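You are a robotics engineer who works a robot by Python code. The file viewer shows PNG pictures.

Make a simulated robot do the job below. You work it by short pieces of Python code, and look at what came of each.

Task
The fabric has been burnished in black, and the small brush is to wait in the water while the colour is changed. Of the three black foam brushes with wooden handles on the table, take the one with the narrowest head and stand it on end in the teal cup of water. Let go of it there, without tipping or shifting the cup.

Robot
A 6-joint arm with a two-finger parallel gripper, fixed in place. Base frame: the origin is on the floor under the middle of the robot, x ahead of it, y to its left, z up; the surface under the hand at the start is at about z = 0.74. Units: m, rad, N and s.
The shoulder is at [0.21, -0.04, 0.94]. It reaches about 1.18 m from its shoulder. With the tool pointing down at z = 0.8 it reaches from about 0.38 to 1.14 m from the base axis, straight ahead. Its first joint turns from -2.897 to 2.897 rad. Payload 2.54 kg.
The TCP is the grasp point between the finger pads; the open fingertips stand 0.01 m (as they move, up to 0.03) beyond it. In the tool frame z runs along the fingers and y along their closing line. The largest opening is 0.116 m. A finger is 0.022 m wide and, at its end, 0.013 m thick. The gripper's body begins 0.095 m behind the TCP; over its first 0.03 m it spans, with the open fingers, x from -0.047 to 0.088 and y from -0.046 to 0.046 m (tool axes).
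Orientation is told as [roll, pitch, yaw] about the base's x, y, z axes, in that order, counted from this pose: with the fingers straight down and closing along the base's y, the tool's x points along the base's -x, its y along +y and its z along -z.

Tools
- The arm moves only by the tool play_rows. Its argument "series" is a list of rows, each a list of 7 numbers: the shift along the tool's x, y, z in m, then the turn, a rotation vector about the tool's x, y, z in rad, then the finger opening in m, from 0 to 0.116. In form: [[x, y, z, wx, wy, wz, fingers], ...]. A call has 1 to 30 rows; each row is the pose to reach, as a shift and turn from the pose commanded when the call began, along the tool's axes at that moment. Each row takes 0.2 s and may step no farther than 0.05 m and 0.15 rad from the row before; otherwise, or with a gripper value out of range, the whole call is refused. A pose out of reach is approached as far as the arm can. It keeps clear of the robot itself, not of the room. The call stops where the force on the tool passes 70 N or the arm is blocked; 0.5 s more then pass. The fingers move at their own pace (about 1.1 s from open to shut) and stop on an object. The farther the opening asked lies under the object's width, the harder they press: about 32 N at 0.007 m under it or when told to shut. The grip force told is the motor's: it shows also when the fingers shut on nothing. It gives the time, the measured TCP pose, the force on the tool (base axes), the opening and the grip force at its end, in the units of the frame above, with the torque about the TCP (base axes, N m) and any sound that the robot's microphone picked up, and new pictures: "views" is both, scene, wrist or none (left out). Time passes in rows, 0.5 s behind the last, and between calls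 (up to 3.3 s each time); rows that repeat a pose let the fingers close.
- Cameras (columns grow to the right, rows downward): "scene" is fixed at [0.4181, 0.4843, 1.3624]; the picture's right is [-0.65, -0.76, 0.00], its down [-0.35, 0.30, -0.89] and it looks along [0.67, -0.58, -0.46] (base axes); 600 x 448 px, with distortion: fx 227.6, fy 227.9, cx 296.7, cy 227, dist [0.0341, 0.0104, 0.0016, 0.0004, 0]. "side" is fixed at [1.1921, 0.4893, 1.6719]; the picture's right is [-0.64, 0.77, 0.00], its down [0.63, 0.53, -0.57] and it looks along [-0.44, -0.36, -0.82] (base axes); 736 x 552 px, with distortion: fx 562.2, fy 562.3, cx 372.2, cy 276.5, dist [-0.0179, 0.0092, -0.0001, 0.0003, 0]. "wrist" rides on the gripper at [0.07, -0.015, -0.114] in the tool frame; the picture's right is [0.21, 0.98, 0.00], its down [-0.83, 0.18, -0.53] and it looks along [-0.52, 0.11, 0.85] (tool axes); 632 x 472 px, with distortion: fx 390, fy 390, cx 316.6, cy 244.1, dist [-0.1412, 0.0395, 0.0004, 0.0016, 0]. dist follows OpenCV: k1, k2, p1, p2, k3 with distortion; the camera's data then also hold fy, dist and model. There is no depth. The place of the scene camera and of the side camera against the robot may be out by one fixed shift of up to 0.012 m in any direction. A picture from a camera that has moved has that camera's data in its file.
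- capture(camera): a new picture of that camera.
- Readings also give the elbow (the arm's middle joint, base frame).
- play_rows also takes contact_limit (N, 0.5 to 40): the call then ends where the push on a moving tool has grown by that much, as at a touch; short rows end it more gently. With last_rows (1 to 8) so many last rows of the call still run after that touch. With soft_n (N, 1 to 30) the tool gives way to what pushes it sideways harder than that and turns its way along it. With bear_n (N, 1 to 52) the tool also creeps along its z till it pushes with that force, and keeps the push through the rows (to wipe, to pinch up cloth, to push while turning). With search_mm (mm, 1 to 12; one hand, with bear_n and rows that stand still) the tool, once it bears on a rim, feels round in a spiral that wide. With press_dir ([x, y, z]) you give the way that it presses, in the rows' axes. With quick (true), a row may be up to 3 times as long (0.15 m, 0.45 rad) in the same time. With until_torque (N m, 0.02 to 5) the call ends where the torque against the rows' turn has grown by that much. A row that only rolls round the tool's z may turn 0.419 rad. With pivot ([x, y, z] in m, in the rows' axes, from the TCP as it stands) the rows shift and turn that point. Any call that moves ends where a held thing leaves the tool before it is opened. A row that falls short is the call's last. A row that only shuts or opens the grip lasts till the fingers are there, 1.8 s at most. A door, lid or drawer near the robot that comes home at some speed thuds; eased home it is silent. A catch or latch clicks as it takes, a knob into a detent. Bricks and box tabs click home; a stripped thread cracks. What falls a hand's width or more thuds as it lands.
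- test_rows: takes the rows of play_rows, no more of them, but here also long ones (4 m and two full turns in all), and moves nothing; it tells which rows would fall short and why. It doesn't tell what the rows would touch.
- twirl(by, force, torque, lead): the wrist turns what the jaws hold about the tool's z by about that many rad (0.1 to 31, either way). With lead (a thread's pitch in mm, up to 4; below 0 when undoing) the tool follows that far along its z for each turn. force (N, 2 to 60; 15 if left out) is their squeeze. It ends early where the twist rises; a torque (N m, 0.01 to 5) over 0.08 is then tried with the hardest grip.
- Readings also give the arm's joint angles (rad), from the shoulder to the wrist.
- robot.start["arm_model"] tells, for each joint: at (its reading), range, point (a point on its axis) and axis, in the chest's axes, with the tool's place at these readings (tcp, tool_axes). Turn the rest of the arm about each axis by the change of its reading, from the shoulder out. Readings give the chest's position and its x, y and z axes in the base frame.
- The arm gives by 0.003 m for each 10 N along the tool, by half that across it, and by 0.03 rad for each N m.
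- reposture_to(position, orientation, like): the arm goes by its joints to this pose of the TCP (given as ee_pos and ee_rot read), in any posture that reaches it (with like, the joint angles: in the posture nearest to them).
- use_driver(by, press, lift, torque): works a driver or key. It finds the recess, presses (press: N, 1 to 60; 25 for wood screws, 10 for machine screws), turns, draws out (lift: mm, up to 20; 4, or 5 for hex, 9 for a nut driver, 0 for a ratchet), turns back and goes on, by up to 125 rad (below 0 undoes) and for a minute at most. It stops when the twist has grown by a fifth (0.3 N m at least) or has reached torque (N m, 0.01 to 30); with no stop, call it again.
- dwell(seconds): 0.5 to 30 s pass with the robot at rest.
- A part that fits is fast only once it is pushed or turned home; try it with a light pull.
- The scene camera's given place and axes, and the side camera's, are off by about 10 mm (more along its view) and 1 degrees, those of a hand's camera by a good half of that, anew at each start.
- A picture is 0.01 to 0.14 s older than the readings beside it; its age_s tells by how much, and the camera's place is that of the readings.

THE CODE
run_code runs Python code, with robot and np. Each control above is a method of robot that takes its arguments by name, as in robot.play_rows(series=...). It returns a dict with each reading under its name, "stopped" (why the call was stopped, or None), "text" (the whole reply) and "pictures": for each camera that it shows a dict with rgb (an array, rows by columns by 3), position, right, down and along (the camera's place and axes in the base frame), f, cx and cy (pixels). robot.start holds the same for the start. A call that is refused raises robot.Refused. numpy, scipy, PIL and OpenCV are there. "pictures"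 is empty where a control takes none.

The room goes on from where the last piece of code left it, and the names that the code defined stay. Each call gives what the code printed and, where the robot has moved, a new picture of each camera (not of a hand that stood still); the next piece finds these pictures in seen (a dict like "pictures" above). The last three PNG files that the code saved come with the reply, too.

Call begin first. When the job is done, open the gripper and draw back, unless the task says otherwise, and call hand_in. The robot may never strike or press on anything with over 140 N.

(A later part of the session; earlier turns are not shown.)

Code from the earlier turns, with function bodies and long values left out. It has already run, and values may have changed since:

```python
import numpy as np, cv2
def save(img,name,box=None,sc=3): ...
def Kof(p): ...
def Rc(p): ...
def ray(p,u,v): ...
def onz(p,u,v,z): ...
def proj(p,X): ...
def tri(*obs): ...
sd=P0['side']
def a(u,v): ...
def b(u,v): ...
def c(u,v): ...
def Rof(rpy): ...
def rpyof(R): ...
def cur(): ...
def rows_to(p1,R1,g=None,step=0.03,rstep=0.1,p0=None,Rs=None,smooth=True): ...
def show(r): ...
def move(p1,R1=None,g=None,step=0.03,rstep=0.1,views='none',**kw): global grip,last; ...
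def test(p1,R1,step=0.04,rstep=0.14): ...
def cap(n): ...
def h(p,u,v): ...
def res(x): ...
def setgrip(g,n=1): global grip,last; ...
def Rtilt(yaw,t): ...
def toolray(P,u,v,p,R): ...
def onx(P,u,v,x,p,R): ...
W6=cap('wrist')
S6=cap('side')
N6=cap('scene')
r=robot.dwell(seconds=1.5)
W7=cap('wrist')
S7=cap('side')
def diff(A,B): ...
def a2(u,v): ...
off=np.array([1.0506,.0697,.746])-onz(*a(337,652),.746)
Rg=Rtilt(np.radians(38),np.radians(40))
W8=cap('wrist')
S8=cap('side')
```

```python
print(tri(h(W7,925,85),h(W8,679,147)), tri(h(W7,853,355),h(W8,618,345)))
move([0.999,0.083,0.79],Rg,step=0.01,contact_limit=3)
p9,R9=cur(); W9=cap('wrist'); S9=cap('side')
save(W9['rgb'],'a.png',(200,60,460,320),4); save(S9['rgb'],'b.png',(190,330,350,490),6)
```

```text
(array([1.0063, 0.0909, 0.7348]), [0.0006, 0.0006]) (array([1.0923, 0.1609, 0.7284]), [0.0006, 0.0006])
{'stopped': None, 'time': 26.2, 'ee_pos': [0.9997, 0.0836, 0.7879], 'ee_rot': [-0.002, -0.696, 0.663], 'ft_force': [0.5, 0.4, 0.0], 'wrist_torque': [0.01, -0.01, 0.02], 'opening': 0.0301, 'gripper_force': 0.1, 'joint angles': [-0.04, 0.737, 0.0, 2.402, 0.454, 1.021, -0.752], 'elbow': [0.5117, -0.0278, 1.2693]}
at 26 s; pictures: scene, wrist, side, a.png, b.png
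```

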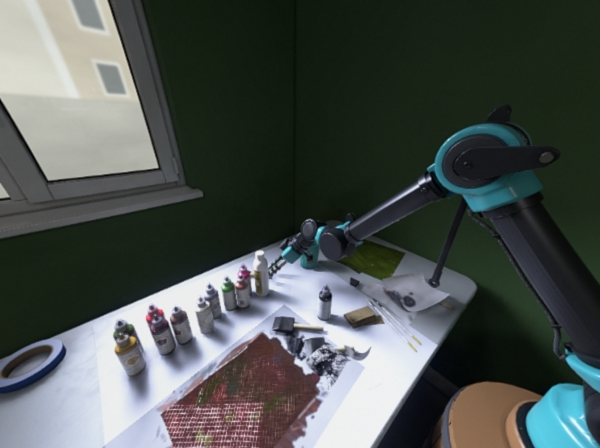

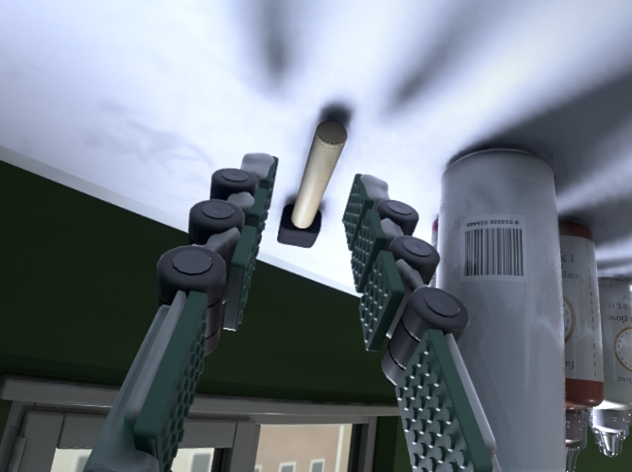

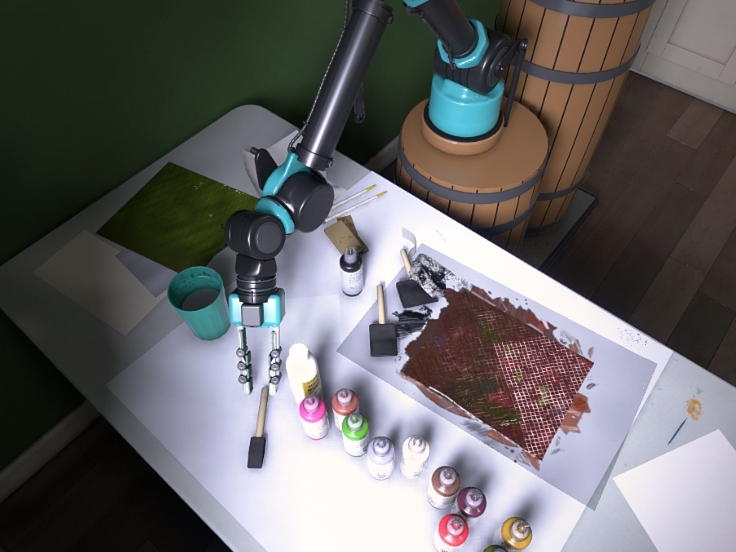

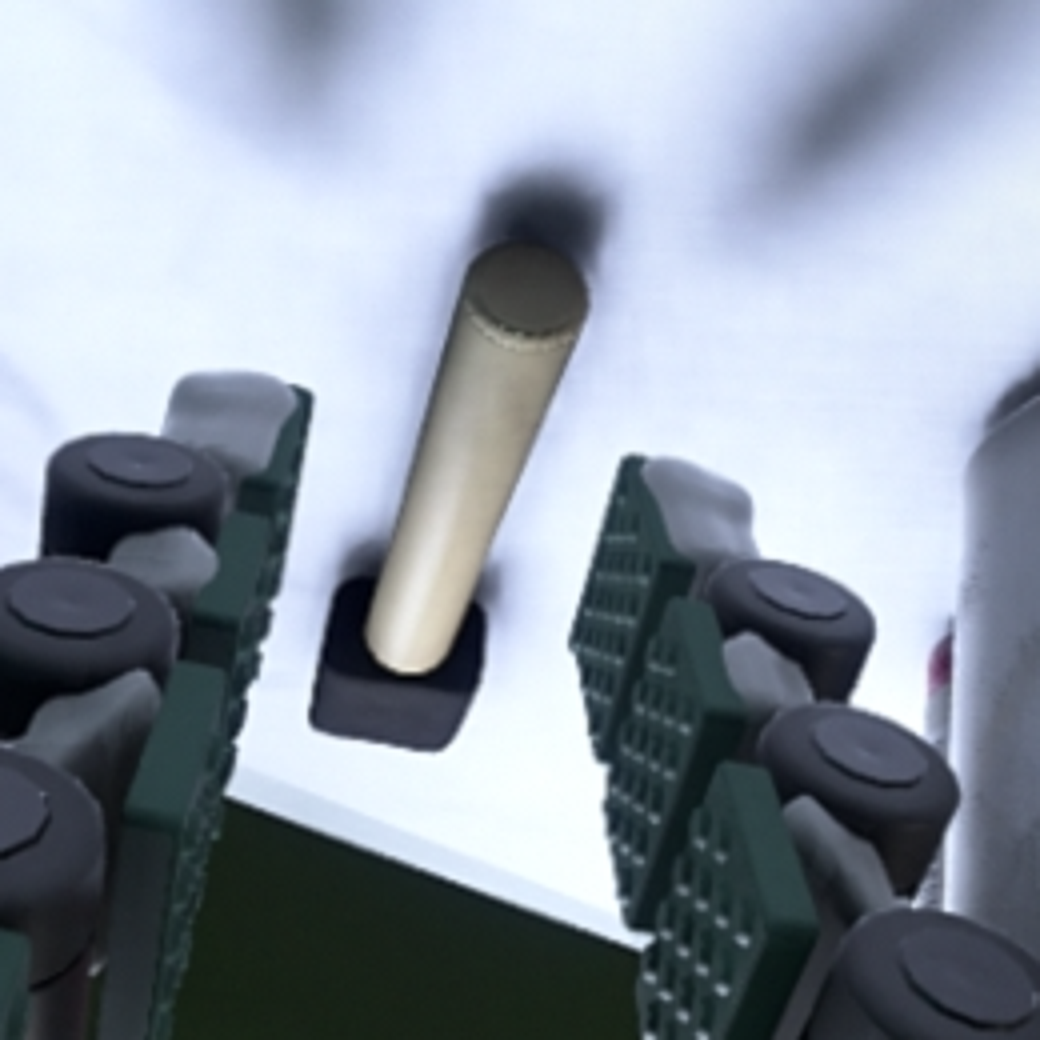

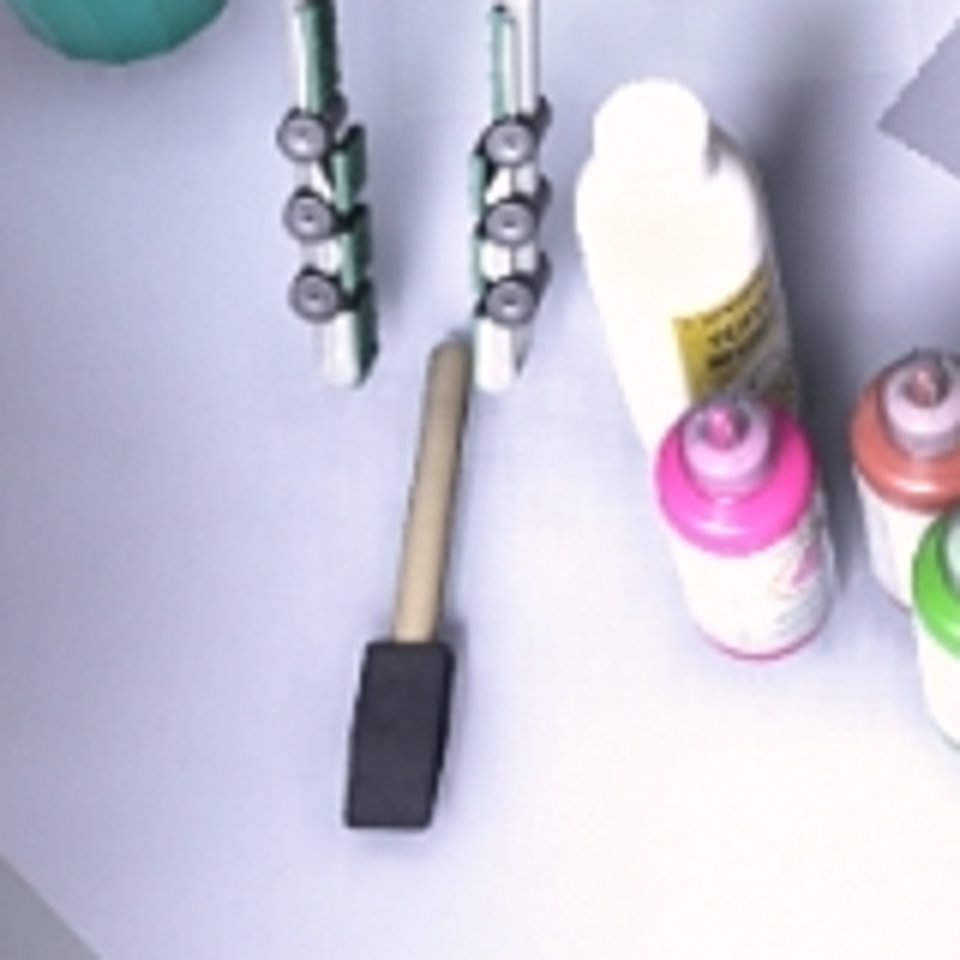

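```python
e9=(W9,200+527/4-.37,60+290/4-.37)
print(tri(h(W8,679,147),e9), tri(h(W7,925,85),h(W8,679,147),e9), onz(*e9,.746))
ax=np.array([np.cos(np.radians(38)),np.sin(np.radians(38)),0])
p,R=cur()
setgrip(0.024)
move(np.array([p[0],p[1],0.780])+ax*0.003,R,step=0.004,contact_limit=2)
W10=cap('wrist'); save(W10['rgb'],'a.png',(200,60,460,320),4)
p,R=cur()
move([p[0],p[1],0.762],R,step=0.001,contact_limit=2)
W11=cap('wrist'); S11=cap('side')
save(W11['rgb'],'b.png',(200,60,460,320),4); save(S11['rgb'],'c.png',(190,330,350,490),6)
```

```text
(array([0.9995, 0.0825, 0.7439]), [0.0007, 0.0007]) (array([1.0029, 0.0864, 0.7403]), [0.001, 0.0008, 0.001]) [0.9978 0.0799 0.746 ]
{'stopped': None, 'time': 27.4, 'ee_pos': [0.9993, 0.0831, 0.7879], 'ee_rot': [0.001, -0.695, 0.661], 'ft_force': [-0.3, -0.1, 0.6], 'wrist_torque': [-0.01, 0.0, 0.03], 'opening': 0.0241, 'gripper_force': 0.0, 'joint angles': [-0.04, 0.737, 0.0, 2.402, 0.454, 1.023, -0.752], 'elbow': [0.5117, -0.0278, 1.2693]}
['mean force: [0.02, -0.27, -0.23]']
{'stopped': None, 'time': 28.4, 'ee_pos': [1.003, 0.0861, 0.7808], 'ee_rot': [0.001, -0.695, 0.662], 'ft_force': [0.4, -0.1, 0.8], 'wrist_torque': [-0.01, -0.02, -0.03], 'opening': 0.0241, 'gripper_force': 0.0, 'joint angles': [-0.044, 0.756, 0.0, 2.409, 0.452, 1.021, -0.749], 'elbow': [0.5176, -0.0245, 1.2643]}
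{'stopped': "stopped in row 13: the force on the tool changed by as much as was asked; the commanded pose now lies on the row's line, as far along as the tool got", 'time': 31.5, 'ee_pos': [1.0026, 0.0856, 0.7709], 'ee_rot': [0.0, -0.697, 0.661], 'ft_force': [1.5, 0.4, 2.3], 'wrist_torque': [0.02, -0.05, 0.01], 'opening': 0.0241, 'gripper_force': 0.0, 'joint angles': [-0.044, 0.773, 0.0, 2.429, 0.452, 1.019, -0.749], 'elbow': [0.5202, -0.0251, 1.2583]}
["stopped in row 13: the force on the tool changed by as much as was asked; the commanded pose now lies on the row's line, as far along as the tool got"]
at 32 s; pictures: scene, wrist, side, a.png, b.png, c.png
```

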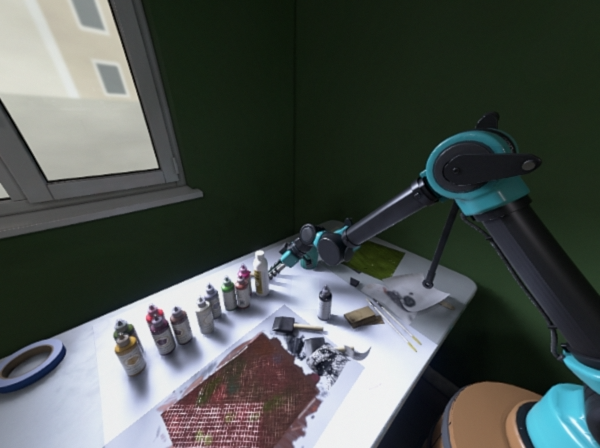

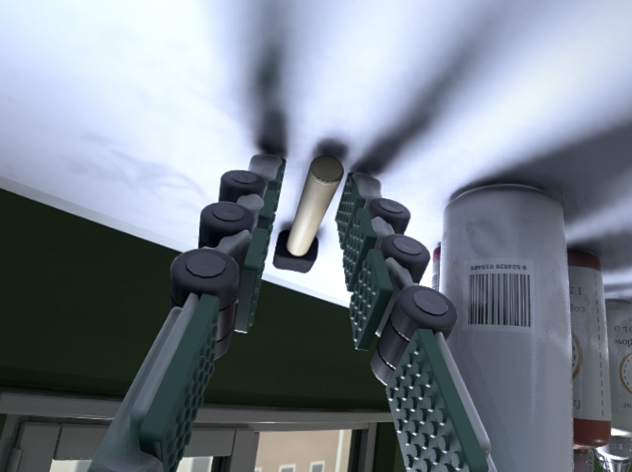

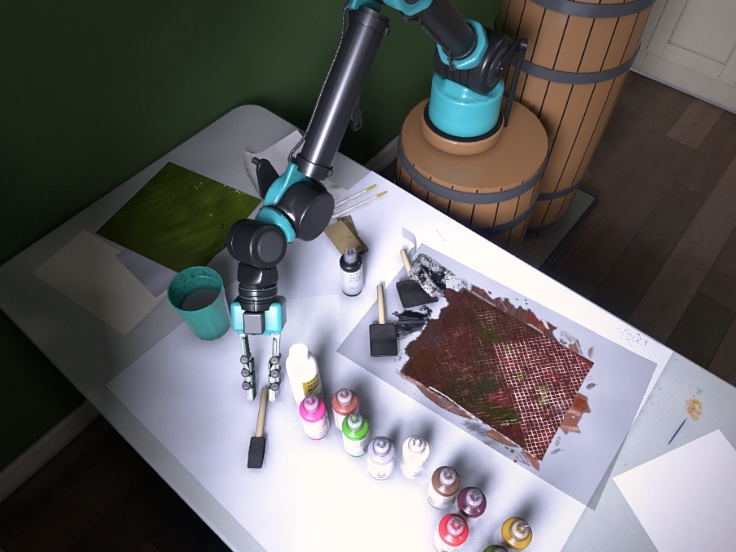

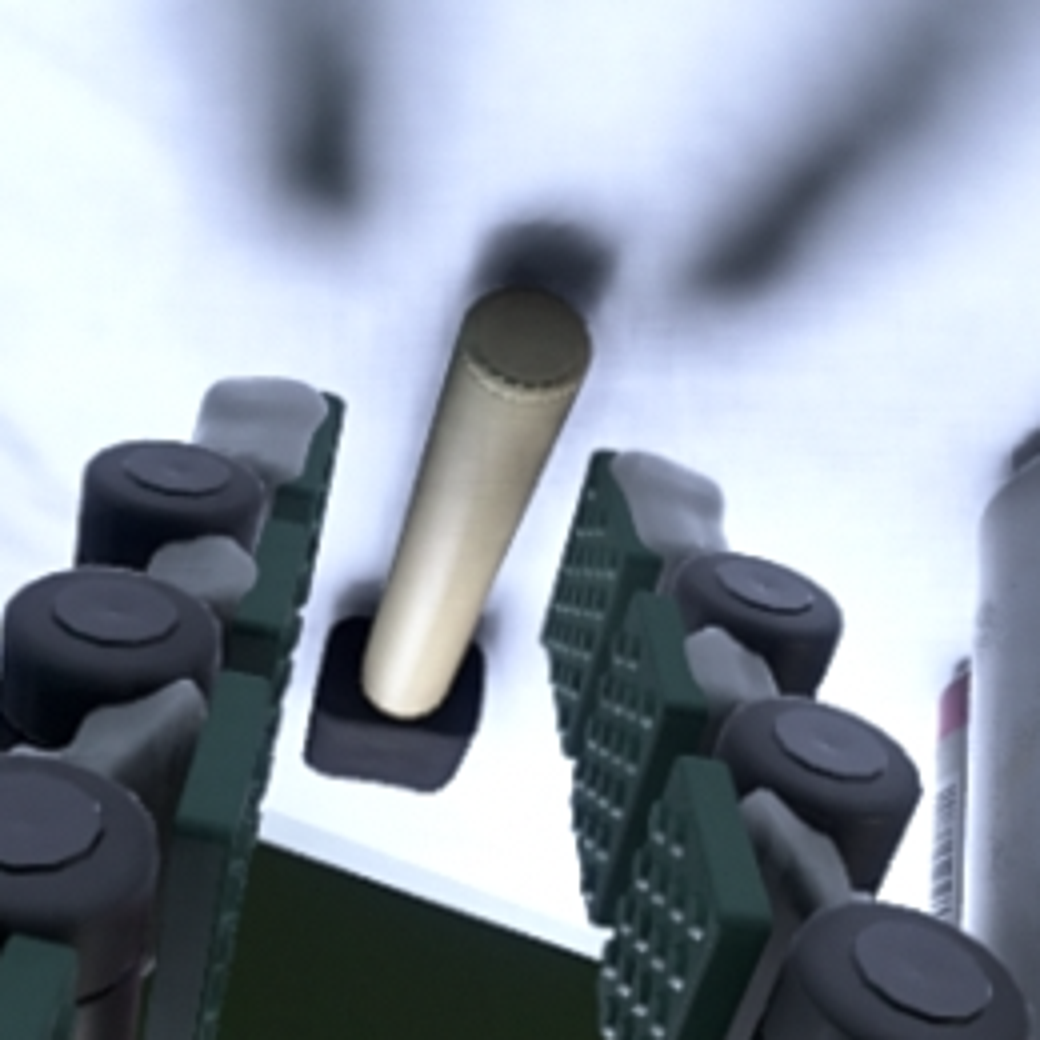

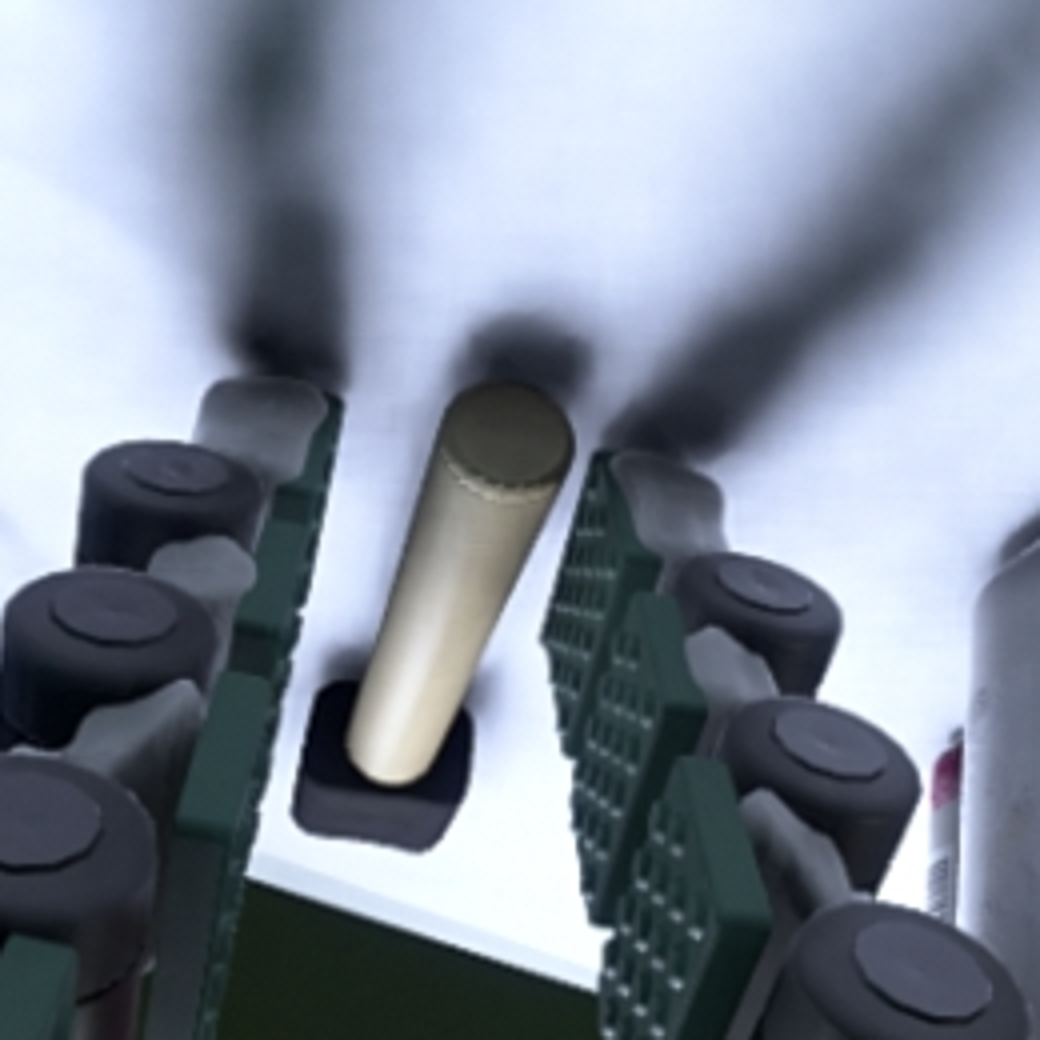

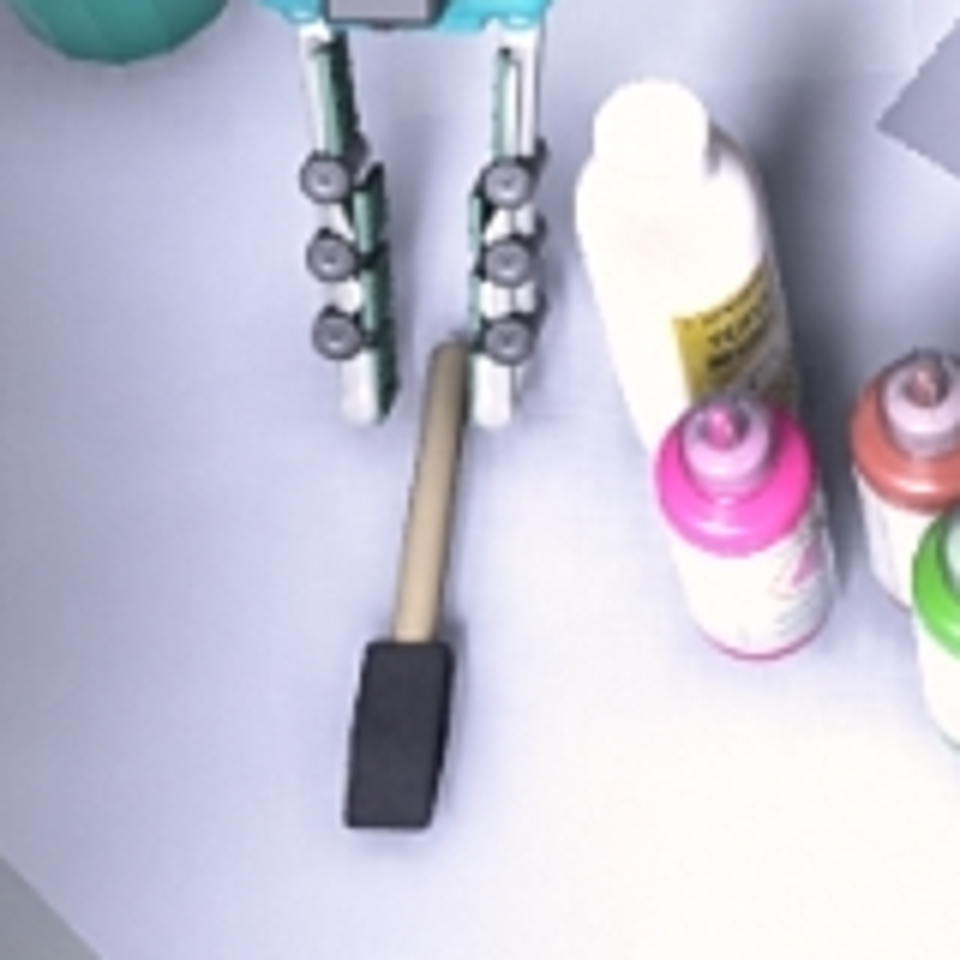

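```python
p,R=cur()
move(p+np.array([0,0,0.0015])+R[:,1]*0.0015+ax*0.001,R,step=0.001)
setgrip(0.014); setgrip(0.0,3)
W12=cap('wrist'); S12=cap('side')
save(W12['rgb'],'b.png',(200,60,460,320),4); save(S12['rgb'],'c.png',(190,330,350,490),6)
```

```text
{'stopped': None, 'time': 32.4, 'ee_pos': [1.0015, 0.0893, 0.7707], 'ee_rot': [0.001, -0.694, 0.663], 'ft_force': [-0.7, 0.8, -0.4], 'wrist_torque': [-0.01, -0.01, -0.01], 'opening': 0.0241, 'gripper_force': 0.0, 'joint angles': [-0.047, 0.77, 0.0, 2.429, 0.45, 1.019, -0.744], 'elbow': [0.5197, -0.0274, 1.2587]}
{'stopped': None, 'time': 33.2, 'ee_pos': [1.0016, 0.0892, 0.7711], 'ee_rot': [-0.008, -0.697, 0.668], 'ft_force': [-0.7, 1.2, 0.3], 'wrist_torque': [0.03, -0.03, -0.01], 'opening': 0.014, 'gripper_force': 0.0, 'joint angles': [-0.049, 0.768, 0.0, 2.429, 0.443, 1.014, -0.745], 'elbow': [0.5196, -0.0243, 1.2595]}
['mean force: [0.02, -0.09, -0.01]']
{'stopped': None, 'time': 34.4, 'ee_pos': [1.0031, 0.0867, 0.7713], 'ee_rot': [-0.009, -0.694, 0.67], 'ft_force': [0.6, -0.8, 0.1], 'wrist_torque': [0.03, -0.03, -0.02], 'opening': 0.0132, 'gripper_force': 32.1, 'joint angles': [-0.047, 0.768, 0.0, 2.429, 0.445, 1.016, -0.745], 'elbow': [0.5196, -0.0243, 1.2595]}
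['mean force: [0.09, -0.04, -0.02]']
at 34 s; pictures: scene, wrist, side, b.png, c.png
```

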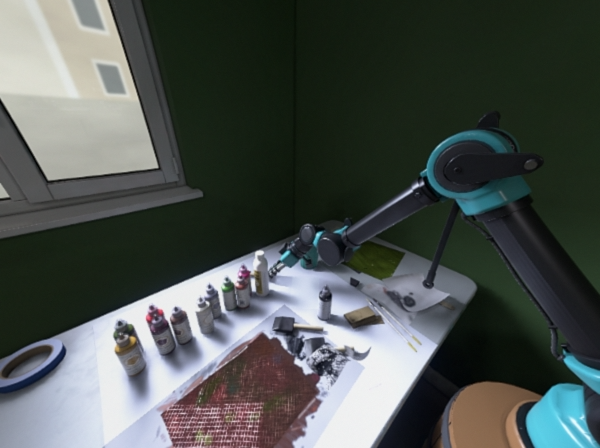

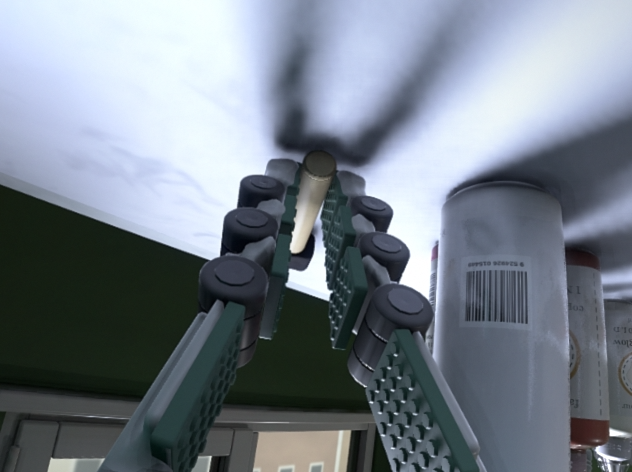

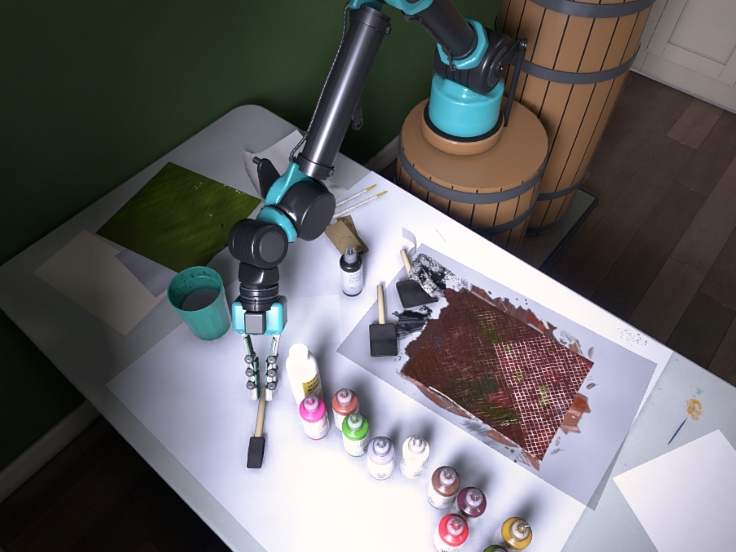

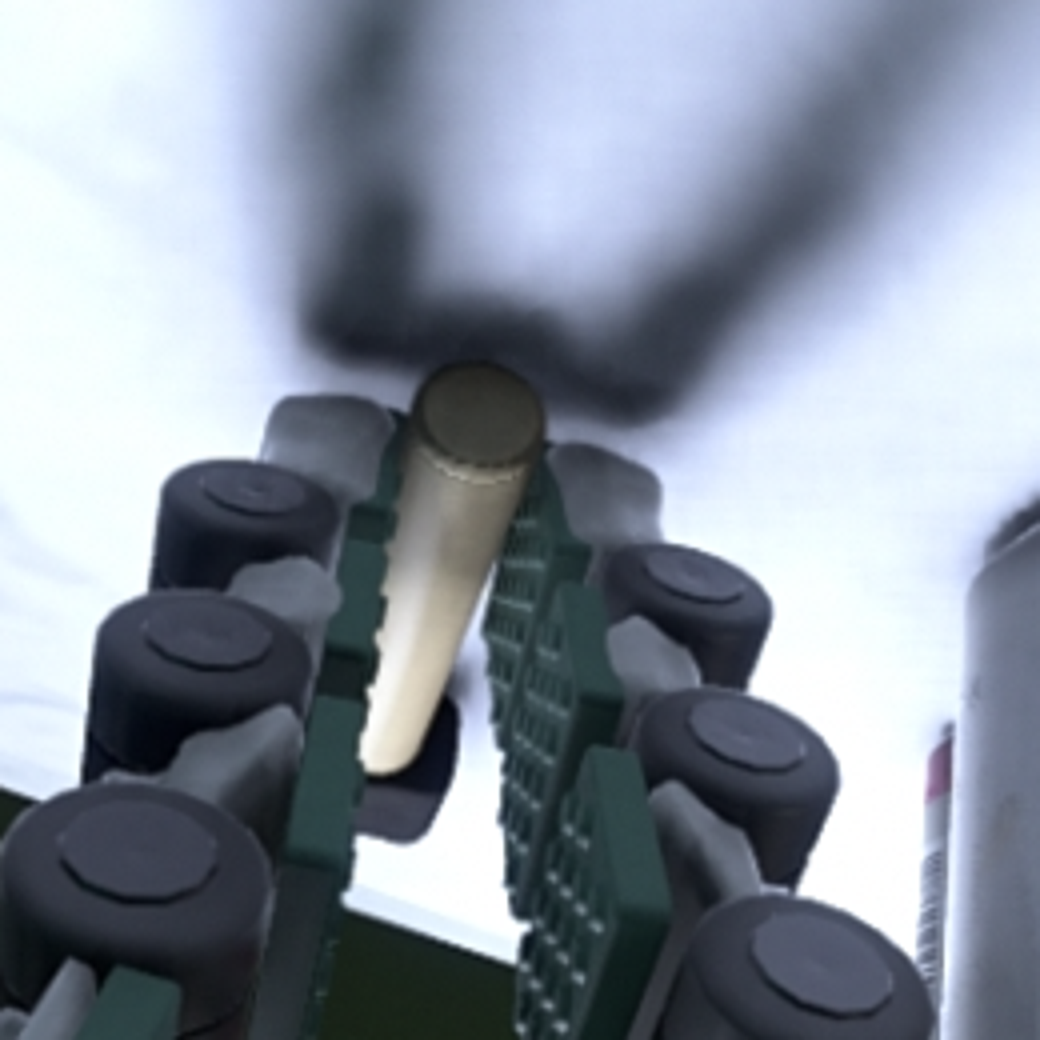

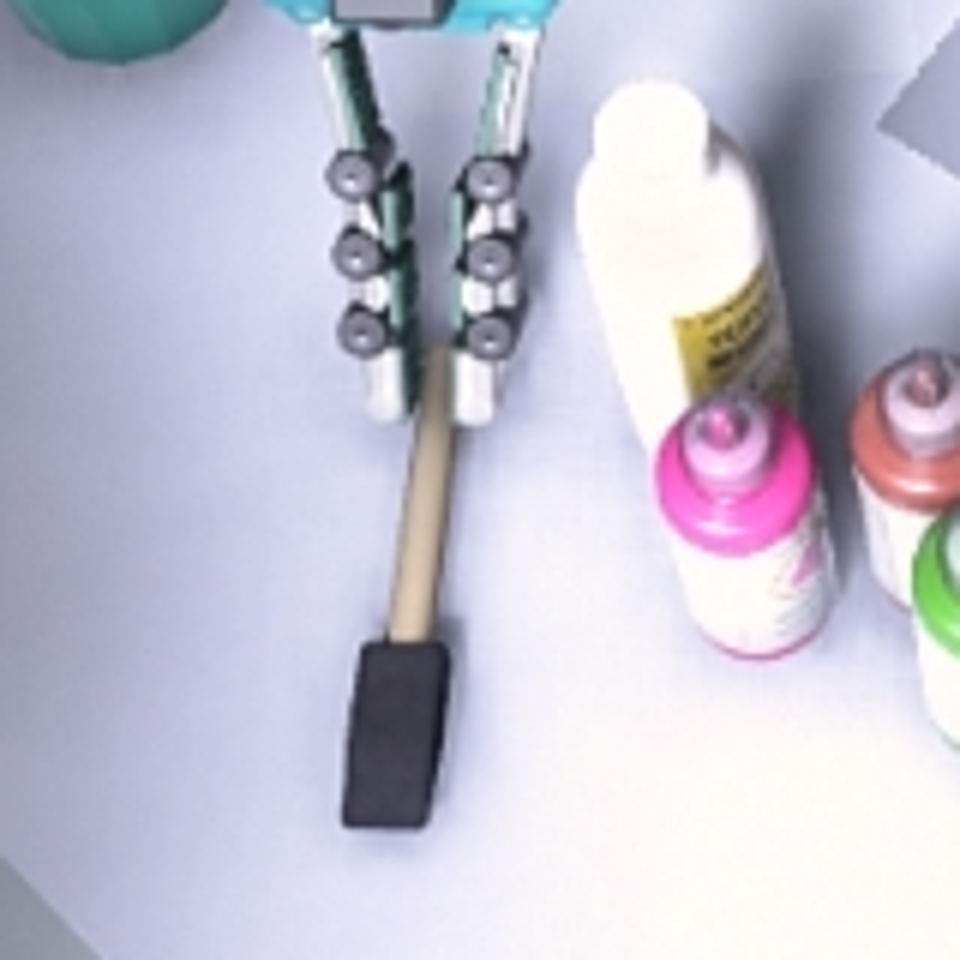

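```python
pg,Rgr=cur()
move(pg+np.array([0,0,0.03]),Rgr,step=0.005)
W13=cap('wrist'); S13=cap('side')
save(W13['rgb'],'b.png',(200,60,460,320),4); save(S13['rgb'],'c.png',(190,330,350,490),6)
```

```text
{'stopped': None, 'time': 36.2, 'ee_pos': [1.0019, 0.0874, 0.8016], 'ee_rot': [-0.009, -0.694, 0.67], 'ft_force': [1.2, -0.1, 0.1], 'wrist_torque': [0.04, -0.03, -0.02], 'opening': 0.0132, 'gripper_force': 31.6, 'joint angles': [-0.047, 0.721, 0.0, 2.374, 0.445, 1.016, -0.745], 'elbow': [0.5028, -0.0264, 1.2759]}
at 36 s; pictures: scene, wrist, side, b.png, c.png
```

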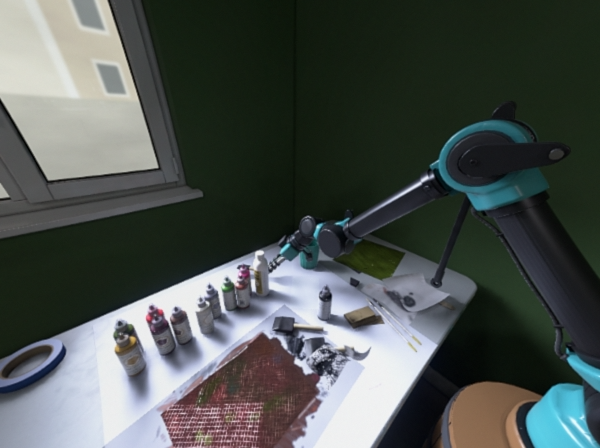

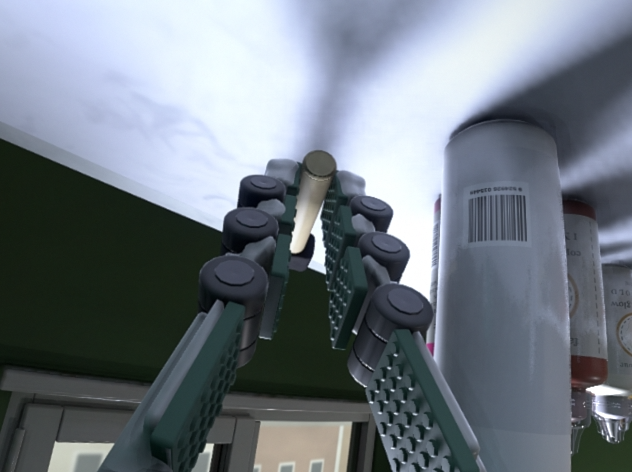

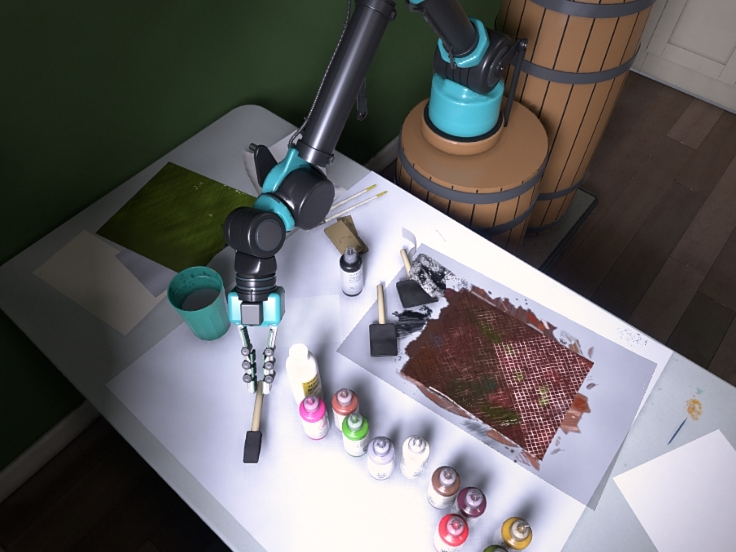

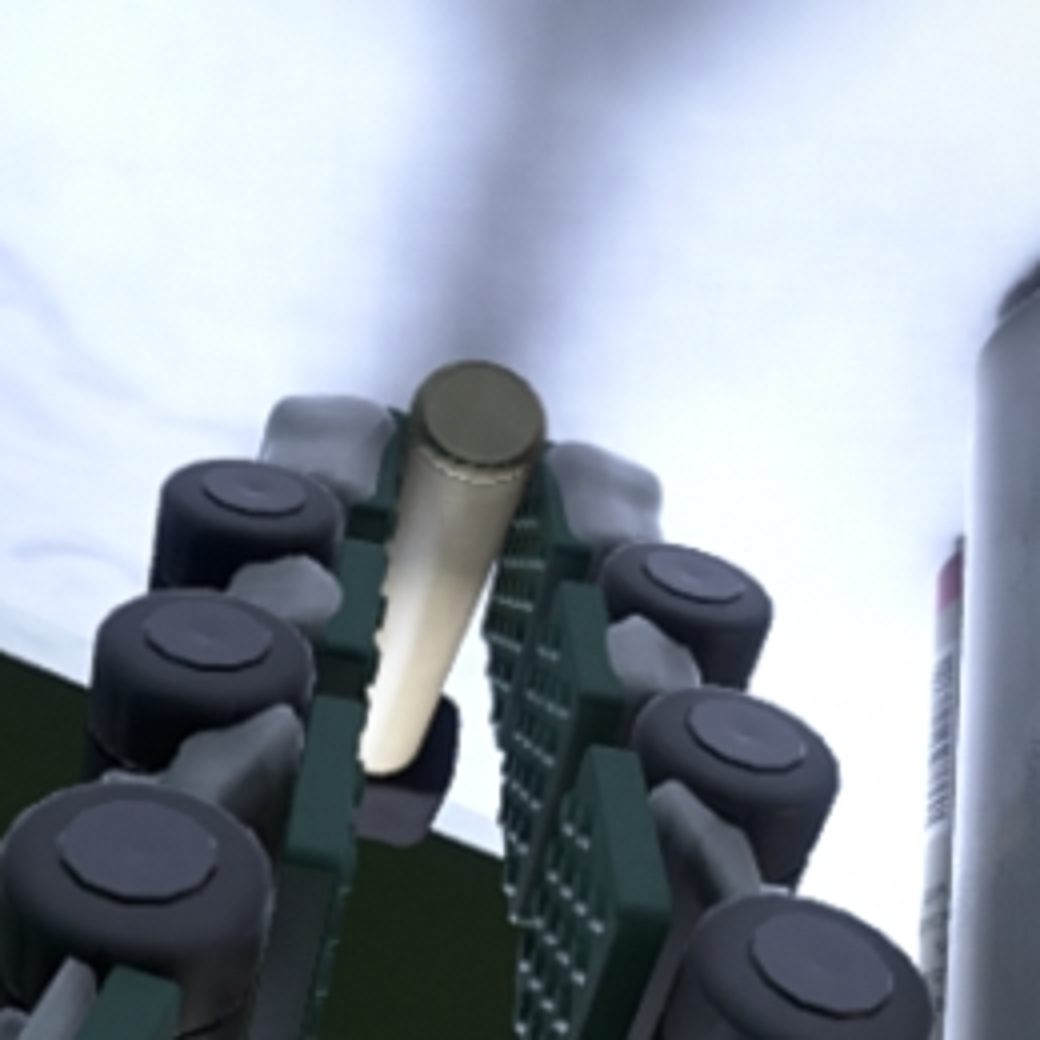

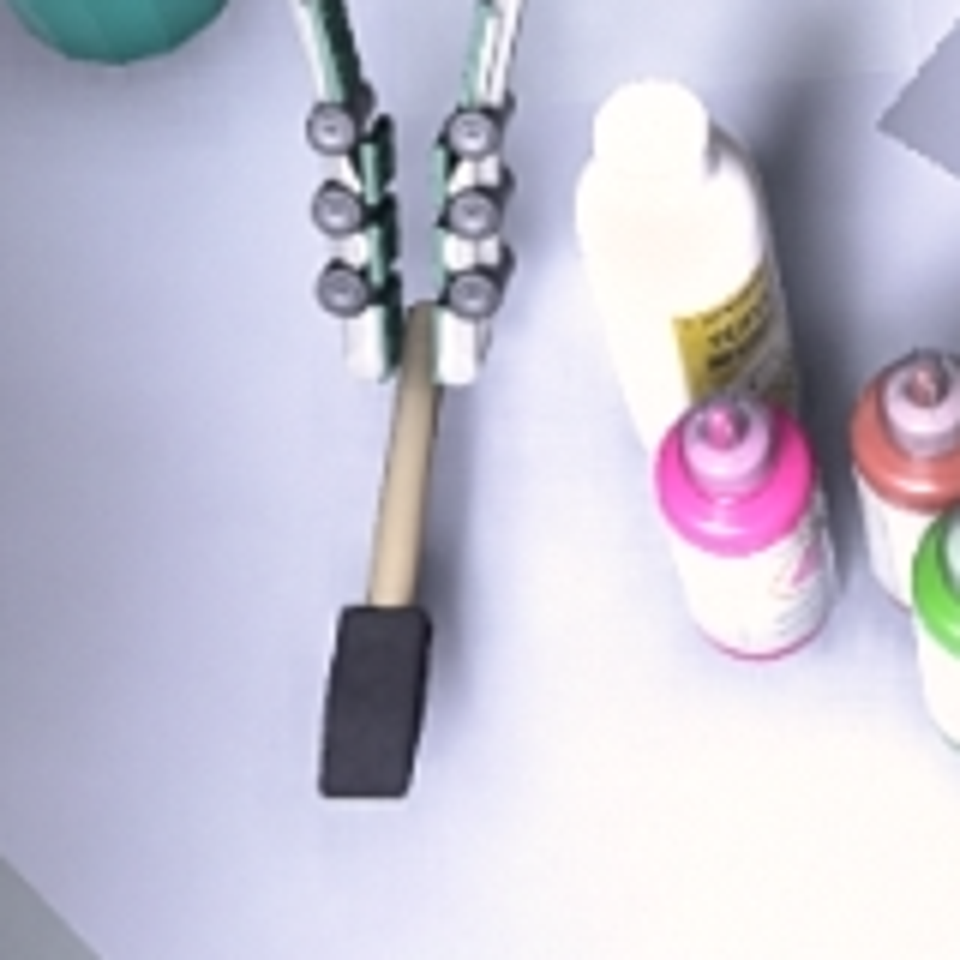

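```python
bdir=np.array([np.cos(np.radians(38.3)),np.sin(np.radians(38.3)),0.0])
bend=np.array([1.000,0.0842,0.747]); 
end_t=Rgr.T@(bend-pg); dir_t=Rgr.T@bdir; tip_t=end_t+0.138*dir_t
print(end_t,dir_t,tip_t)
p,R=cur()
move([p[0],p[1]-0.003,0.97],R,step=0.015)
move([0.97,0.0,1.10],Rtilt(np.radians(20),0),step=0.02,rstep=0.06)
Rp=Rtilt(np.radians(-90),np.radians(-43))
print(Rp[:,2],Rp@dir_t)
test([0.966,-0.10,1.08],Rtilt(np.radians(-90),0))
test([0.966,-0.11,1.08],Rp)
```

```text
[0.0186 0.0001 0.0161] [-0.7687  0.0042  0.6396] [-0.0875  0.0007  0.1044]
{'stopped': None, 'time': 39.0, 'ee_pos': [1.0021, 0.0829, 0.9711], 'ee_rot': [-0.005, -0.701, 0.667], 'ft_force': [-0.9, 0.7, -0.9], 'wrist_torque': [0.01, 0.02, 0.01], 'opening': 0.0132, 'gripper_force': 31.5, 'joint angles': [-0.042, 0.494, 0.0, 2.021, 0.452, 1.018, -0.754], 'elbow': [0.4237, -0.0318, 1.3334]}
{'stopped': None, 'time': 42.1, 'ee_pos': [0.9693, 0.0027, 1.0985], 'ee_rot': [0.0, 0.0, 0.349], 'ft_force': [1.4, -0.8, -0.2], 'wrist_torque': [0.02, -0.03, -0.01], 'opening': 0.0132, 'gripper_force': 32.0, 'joint angles': [-0.054, 0.646, 0.0, 1.442, 0.002, 1.571, -0.295], 'elbow': [0.4794, -0.0225, 1.2965]}
[-0.      0.682  -0.7314] [ 0.0042 -0.126  -0.992 ]
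every row is in reach
every row is in reach
at 42 s; pictures: scene, wrist, side
```

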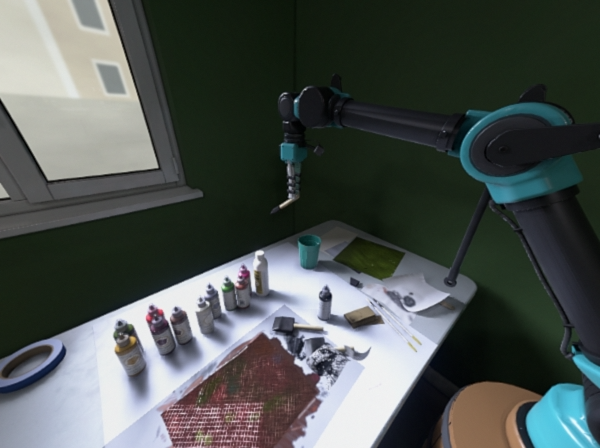

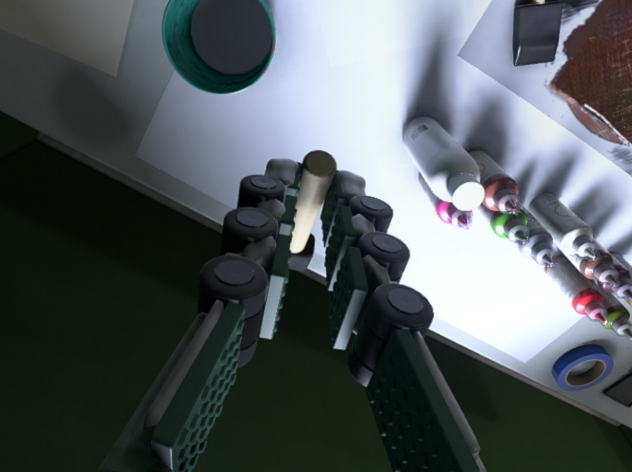

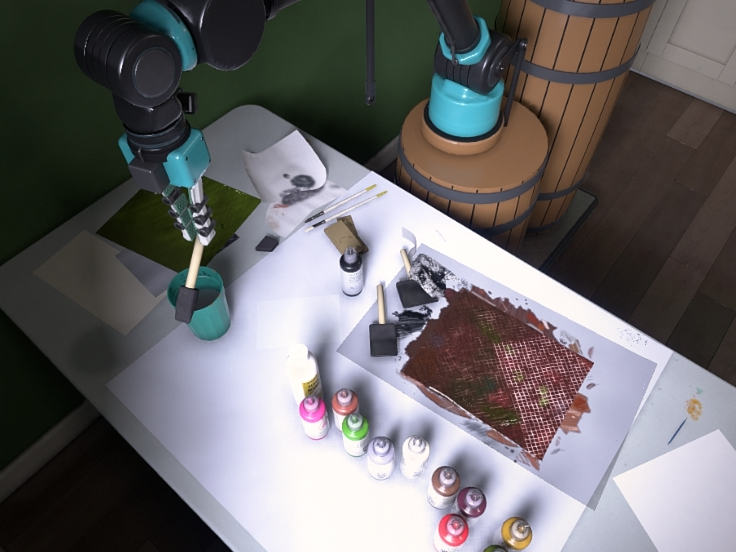

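```python
cupc=np.array([0.966,-0.092])
move([0.966,-0.07,1.09],Rtilt(np.radians(-90),0),step=0.02,rstep=0.09)
W14=cap('wrist')
tipw=np.array([cupc[0],cupc[1]+0.003,0.925])
move(tipw-Rp@tip_t,Rp,step=0.02,rstep=0.06)
p15,R15=cur(); W15=cap('wrist'); S15=cap('side'); N15=cap('scene')
save(W15['rgb'],'a.png',None,2); save(S15['rgb'],'b.png',(90,130,310,370),4); save(N15['rgb'],'c.png',(250,150,400,290),6)
```

```text
{'stopped': None, 'time': 46.9, 'ee_pos': [0.9666, -0.0719, 1.0888], 'ee_rot': [-0.006, 0.001, -1.576], 'ft_force': [0.7, 0.4, -0.5], 'wrist_torque': [0.01, -0.01, 0.03], 'opening': 0.0132, 'gripper_force': 31.7, 'joint angles': [0.042, 0.635, 0.0, 1.475, 0.0, 1.574, 1.532], 'elbow': [0.4707, -0.0496, 1.2973]}
{'stopped': None, 'time': 50.4, 'ee_pos': [0.9655, -0.0964, 1.0623], 'ee_rot': [0.003, 0.748, -1.567], 'ft_force': [0.2, 0.3, -1.2], 'wrist_torque': [0.03, 0.01, 0.0], 'opening': 0.0132, 'gripper_force': 32.0, 'joint angles': [0.286, 0.717, 0.0, 1.651, 0.726, 1.761, 1.354], 'elbow': [0.4911, -0.1208, 1.2765]}
at 50 s; pictures: scene, wrist, side, a.png, b.png, c.png
```

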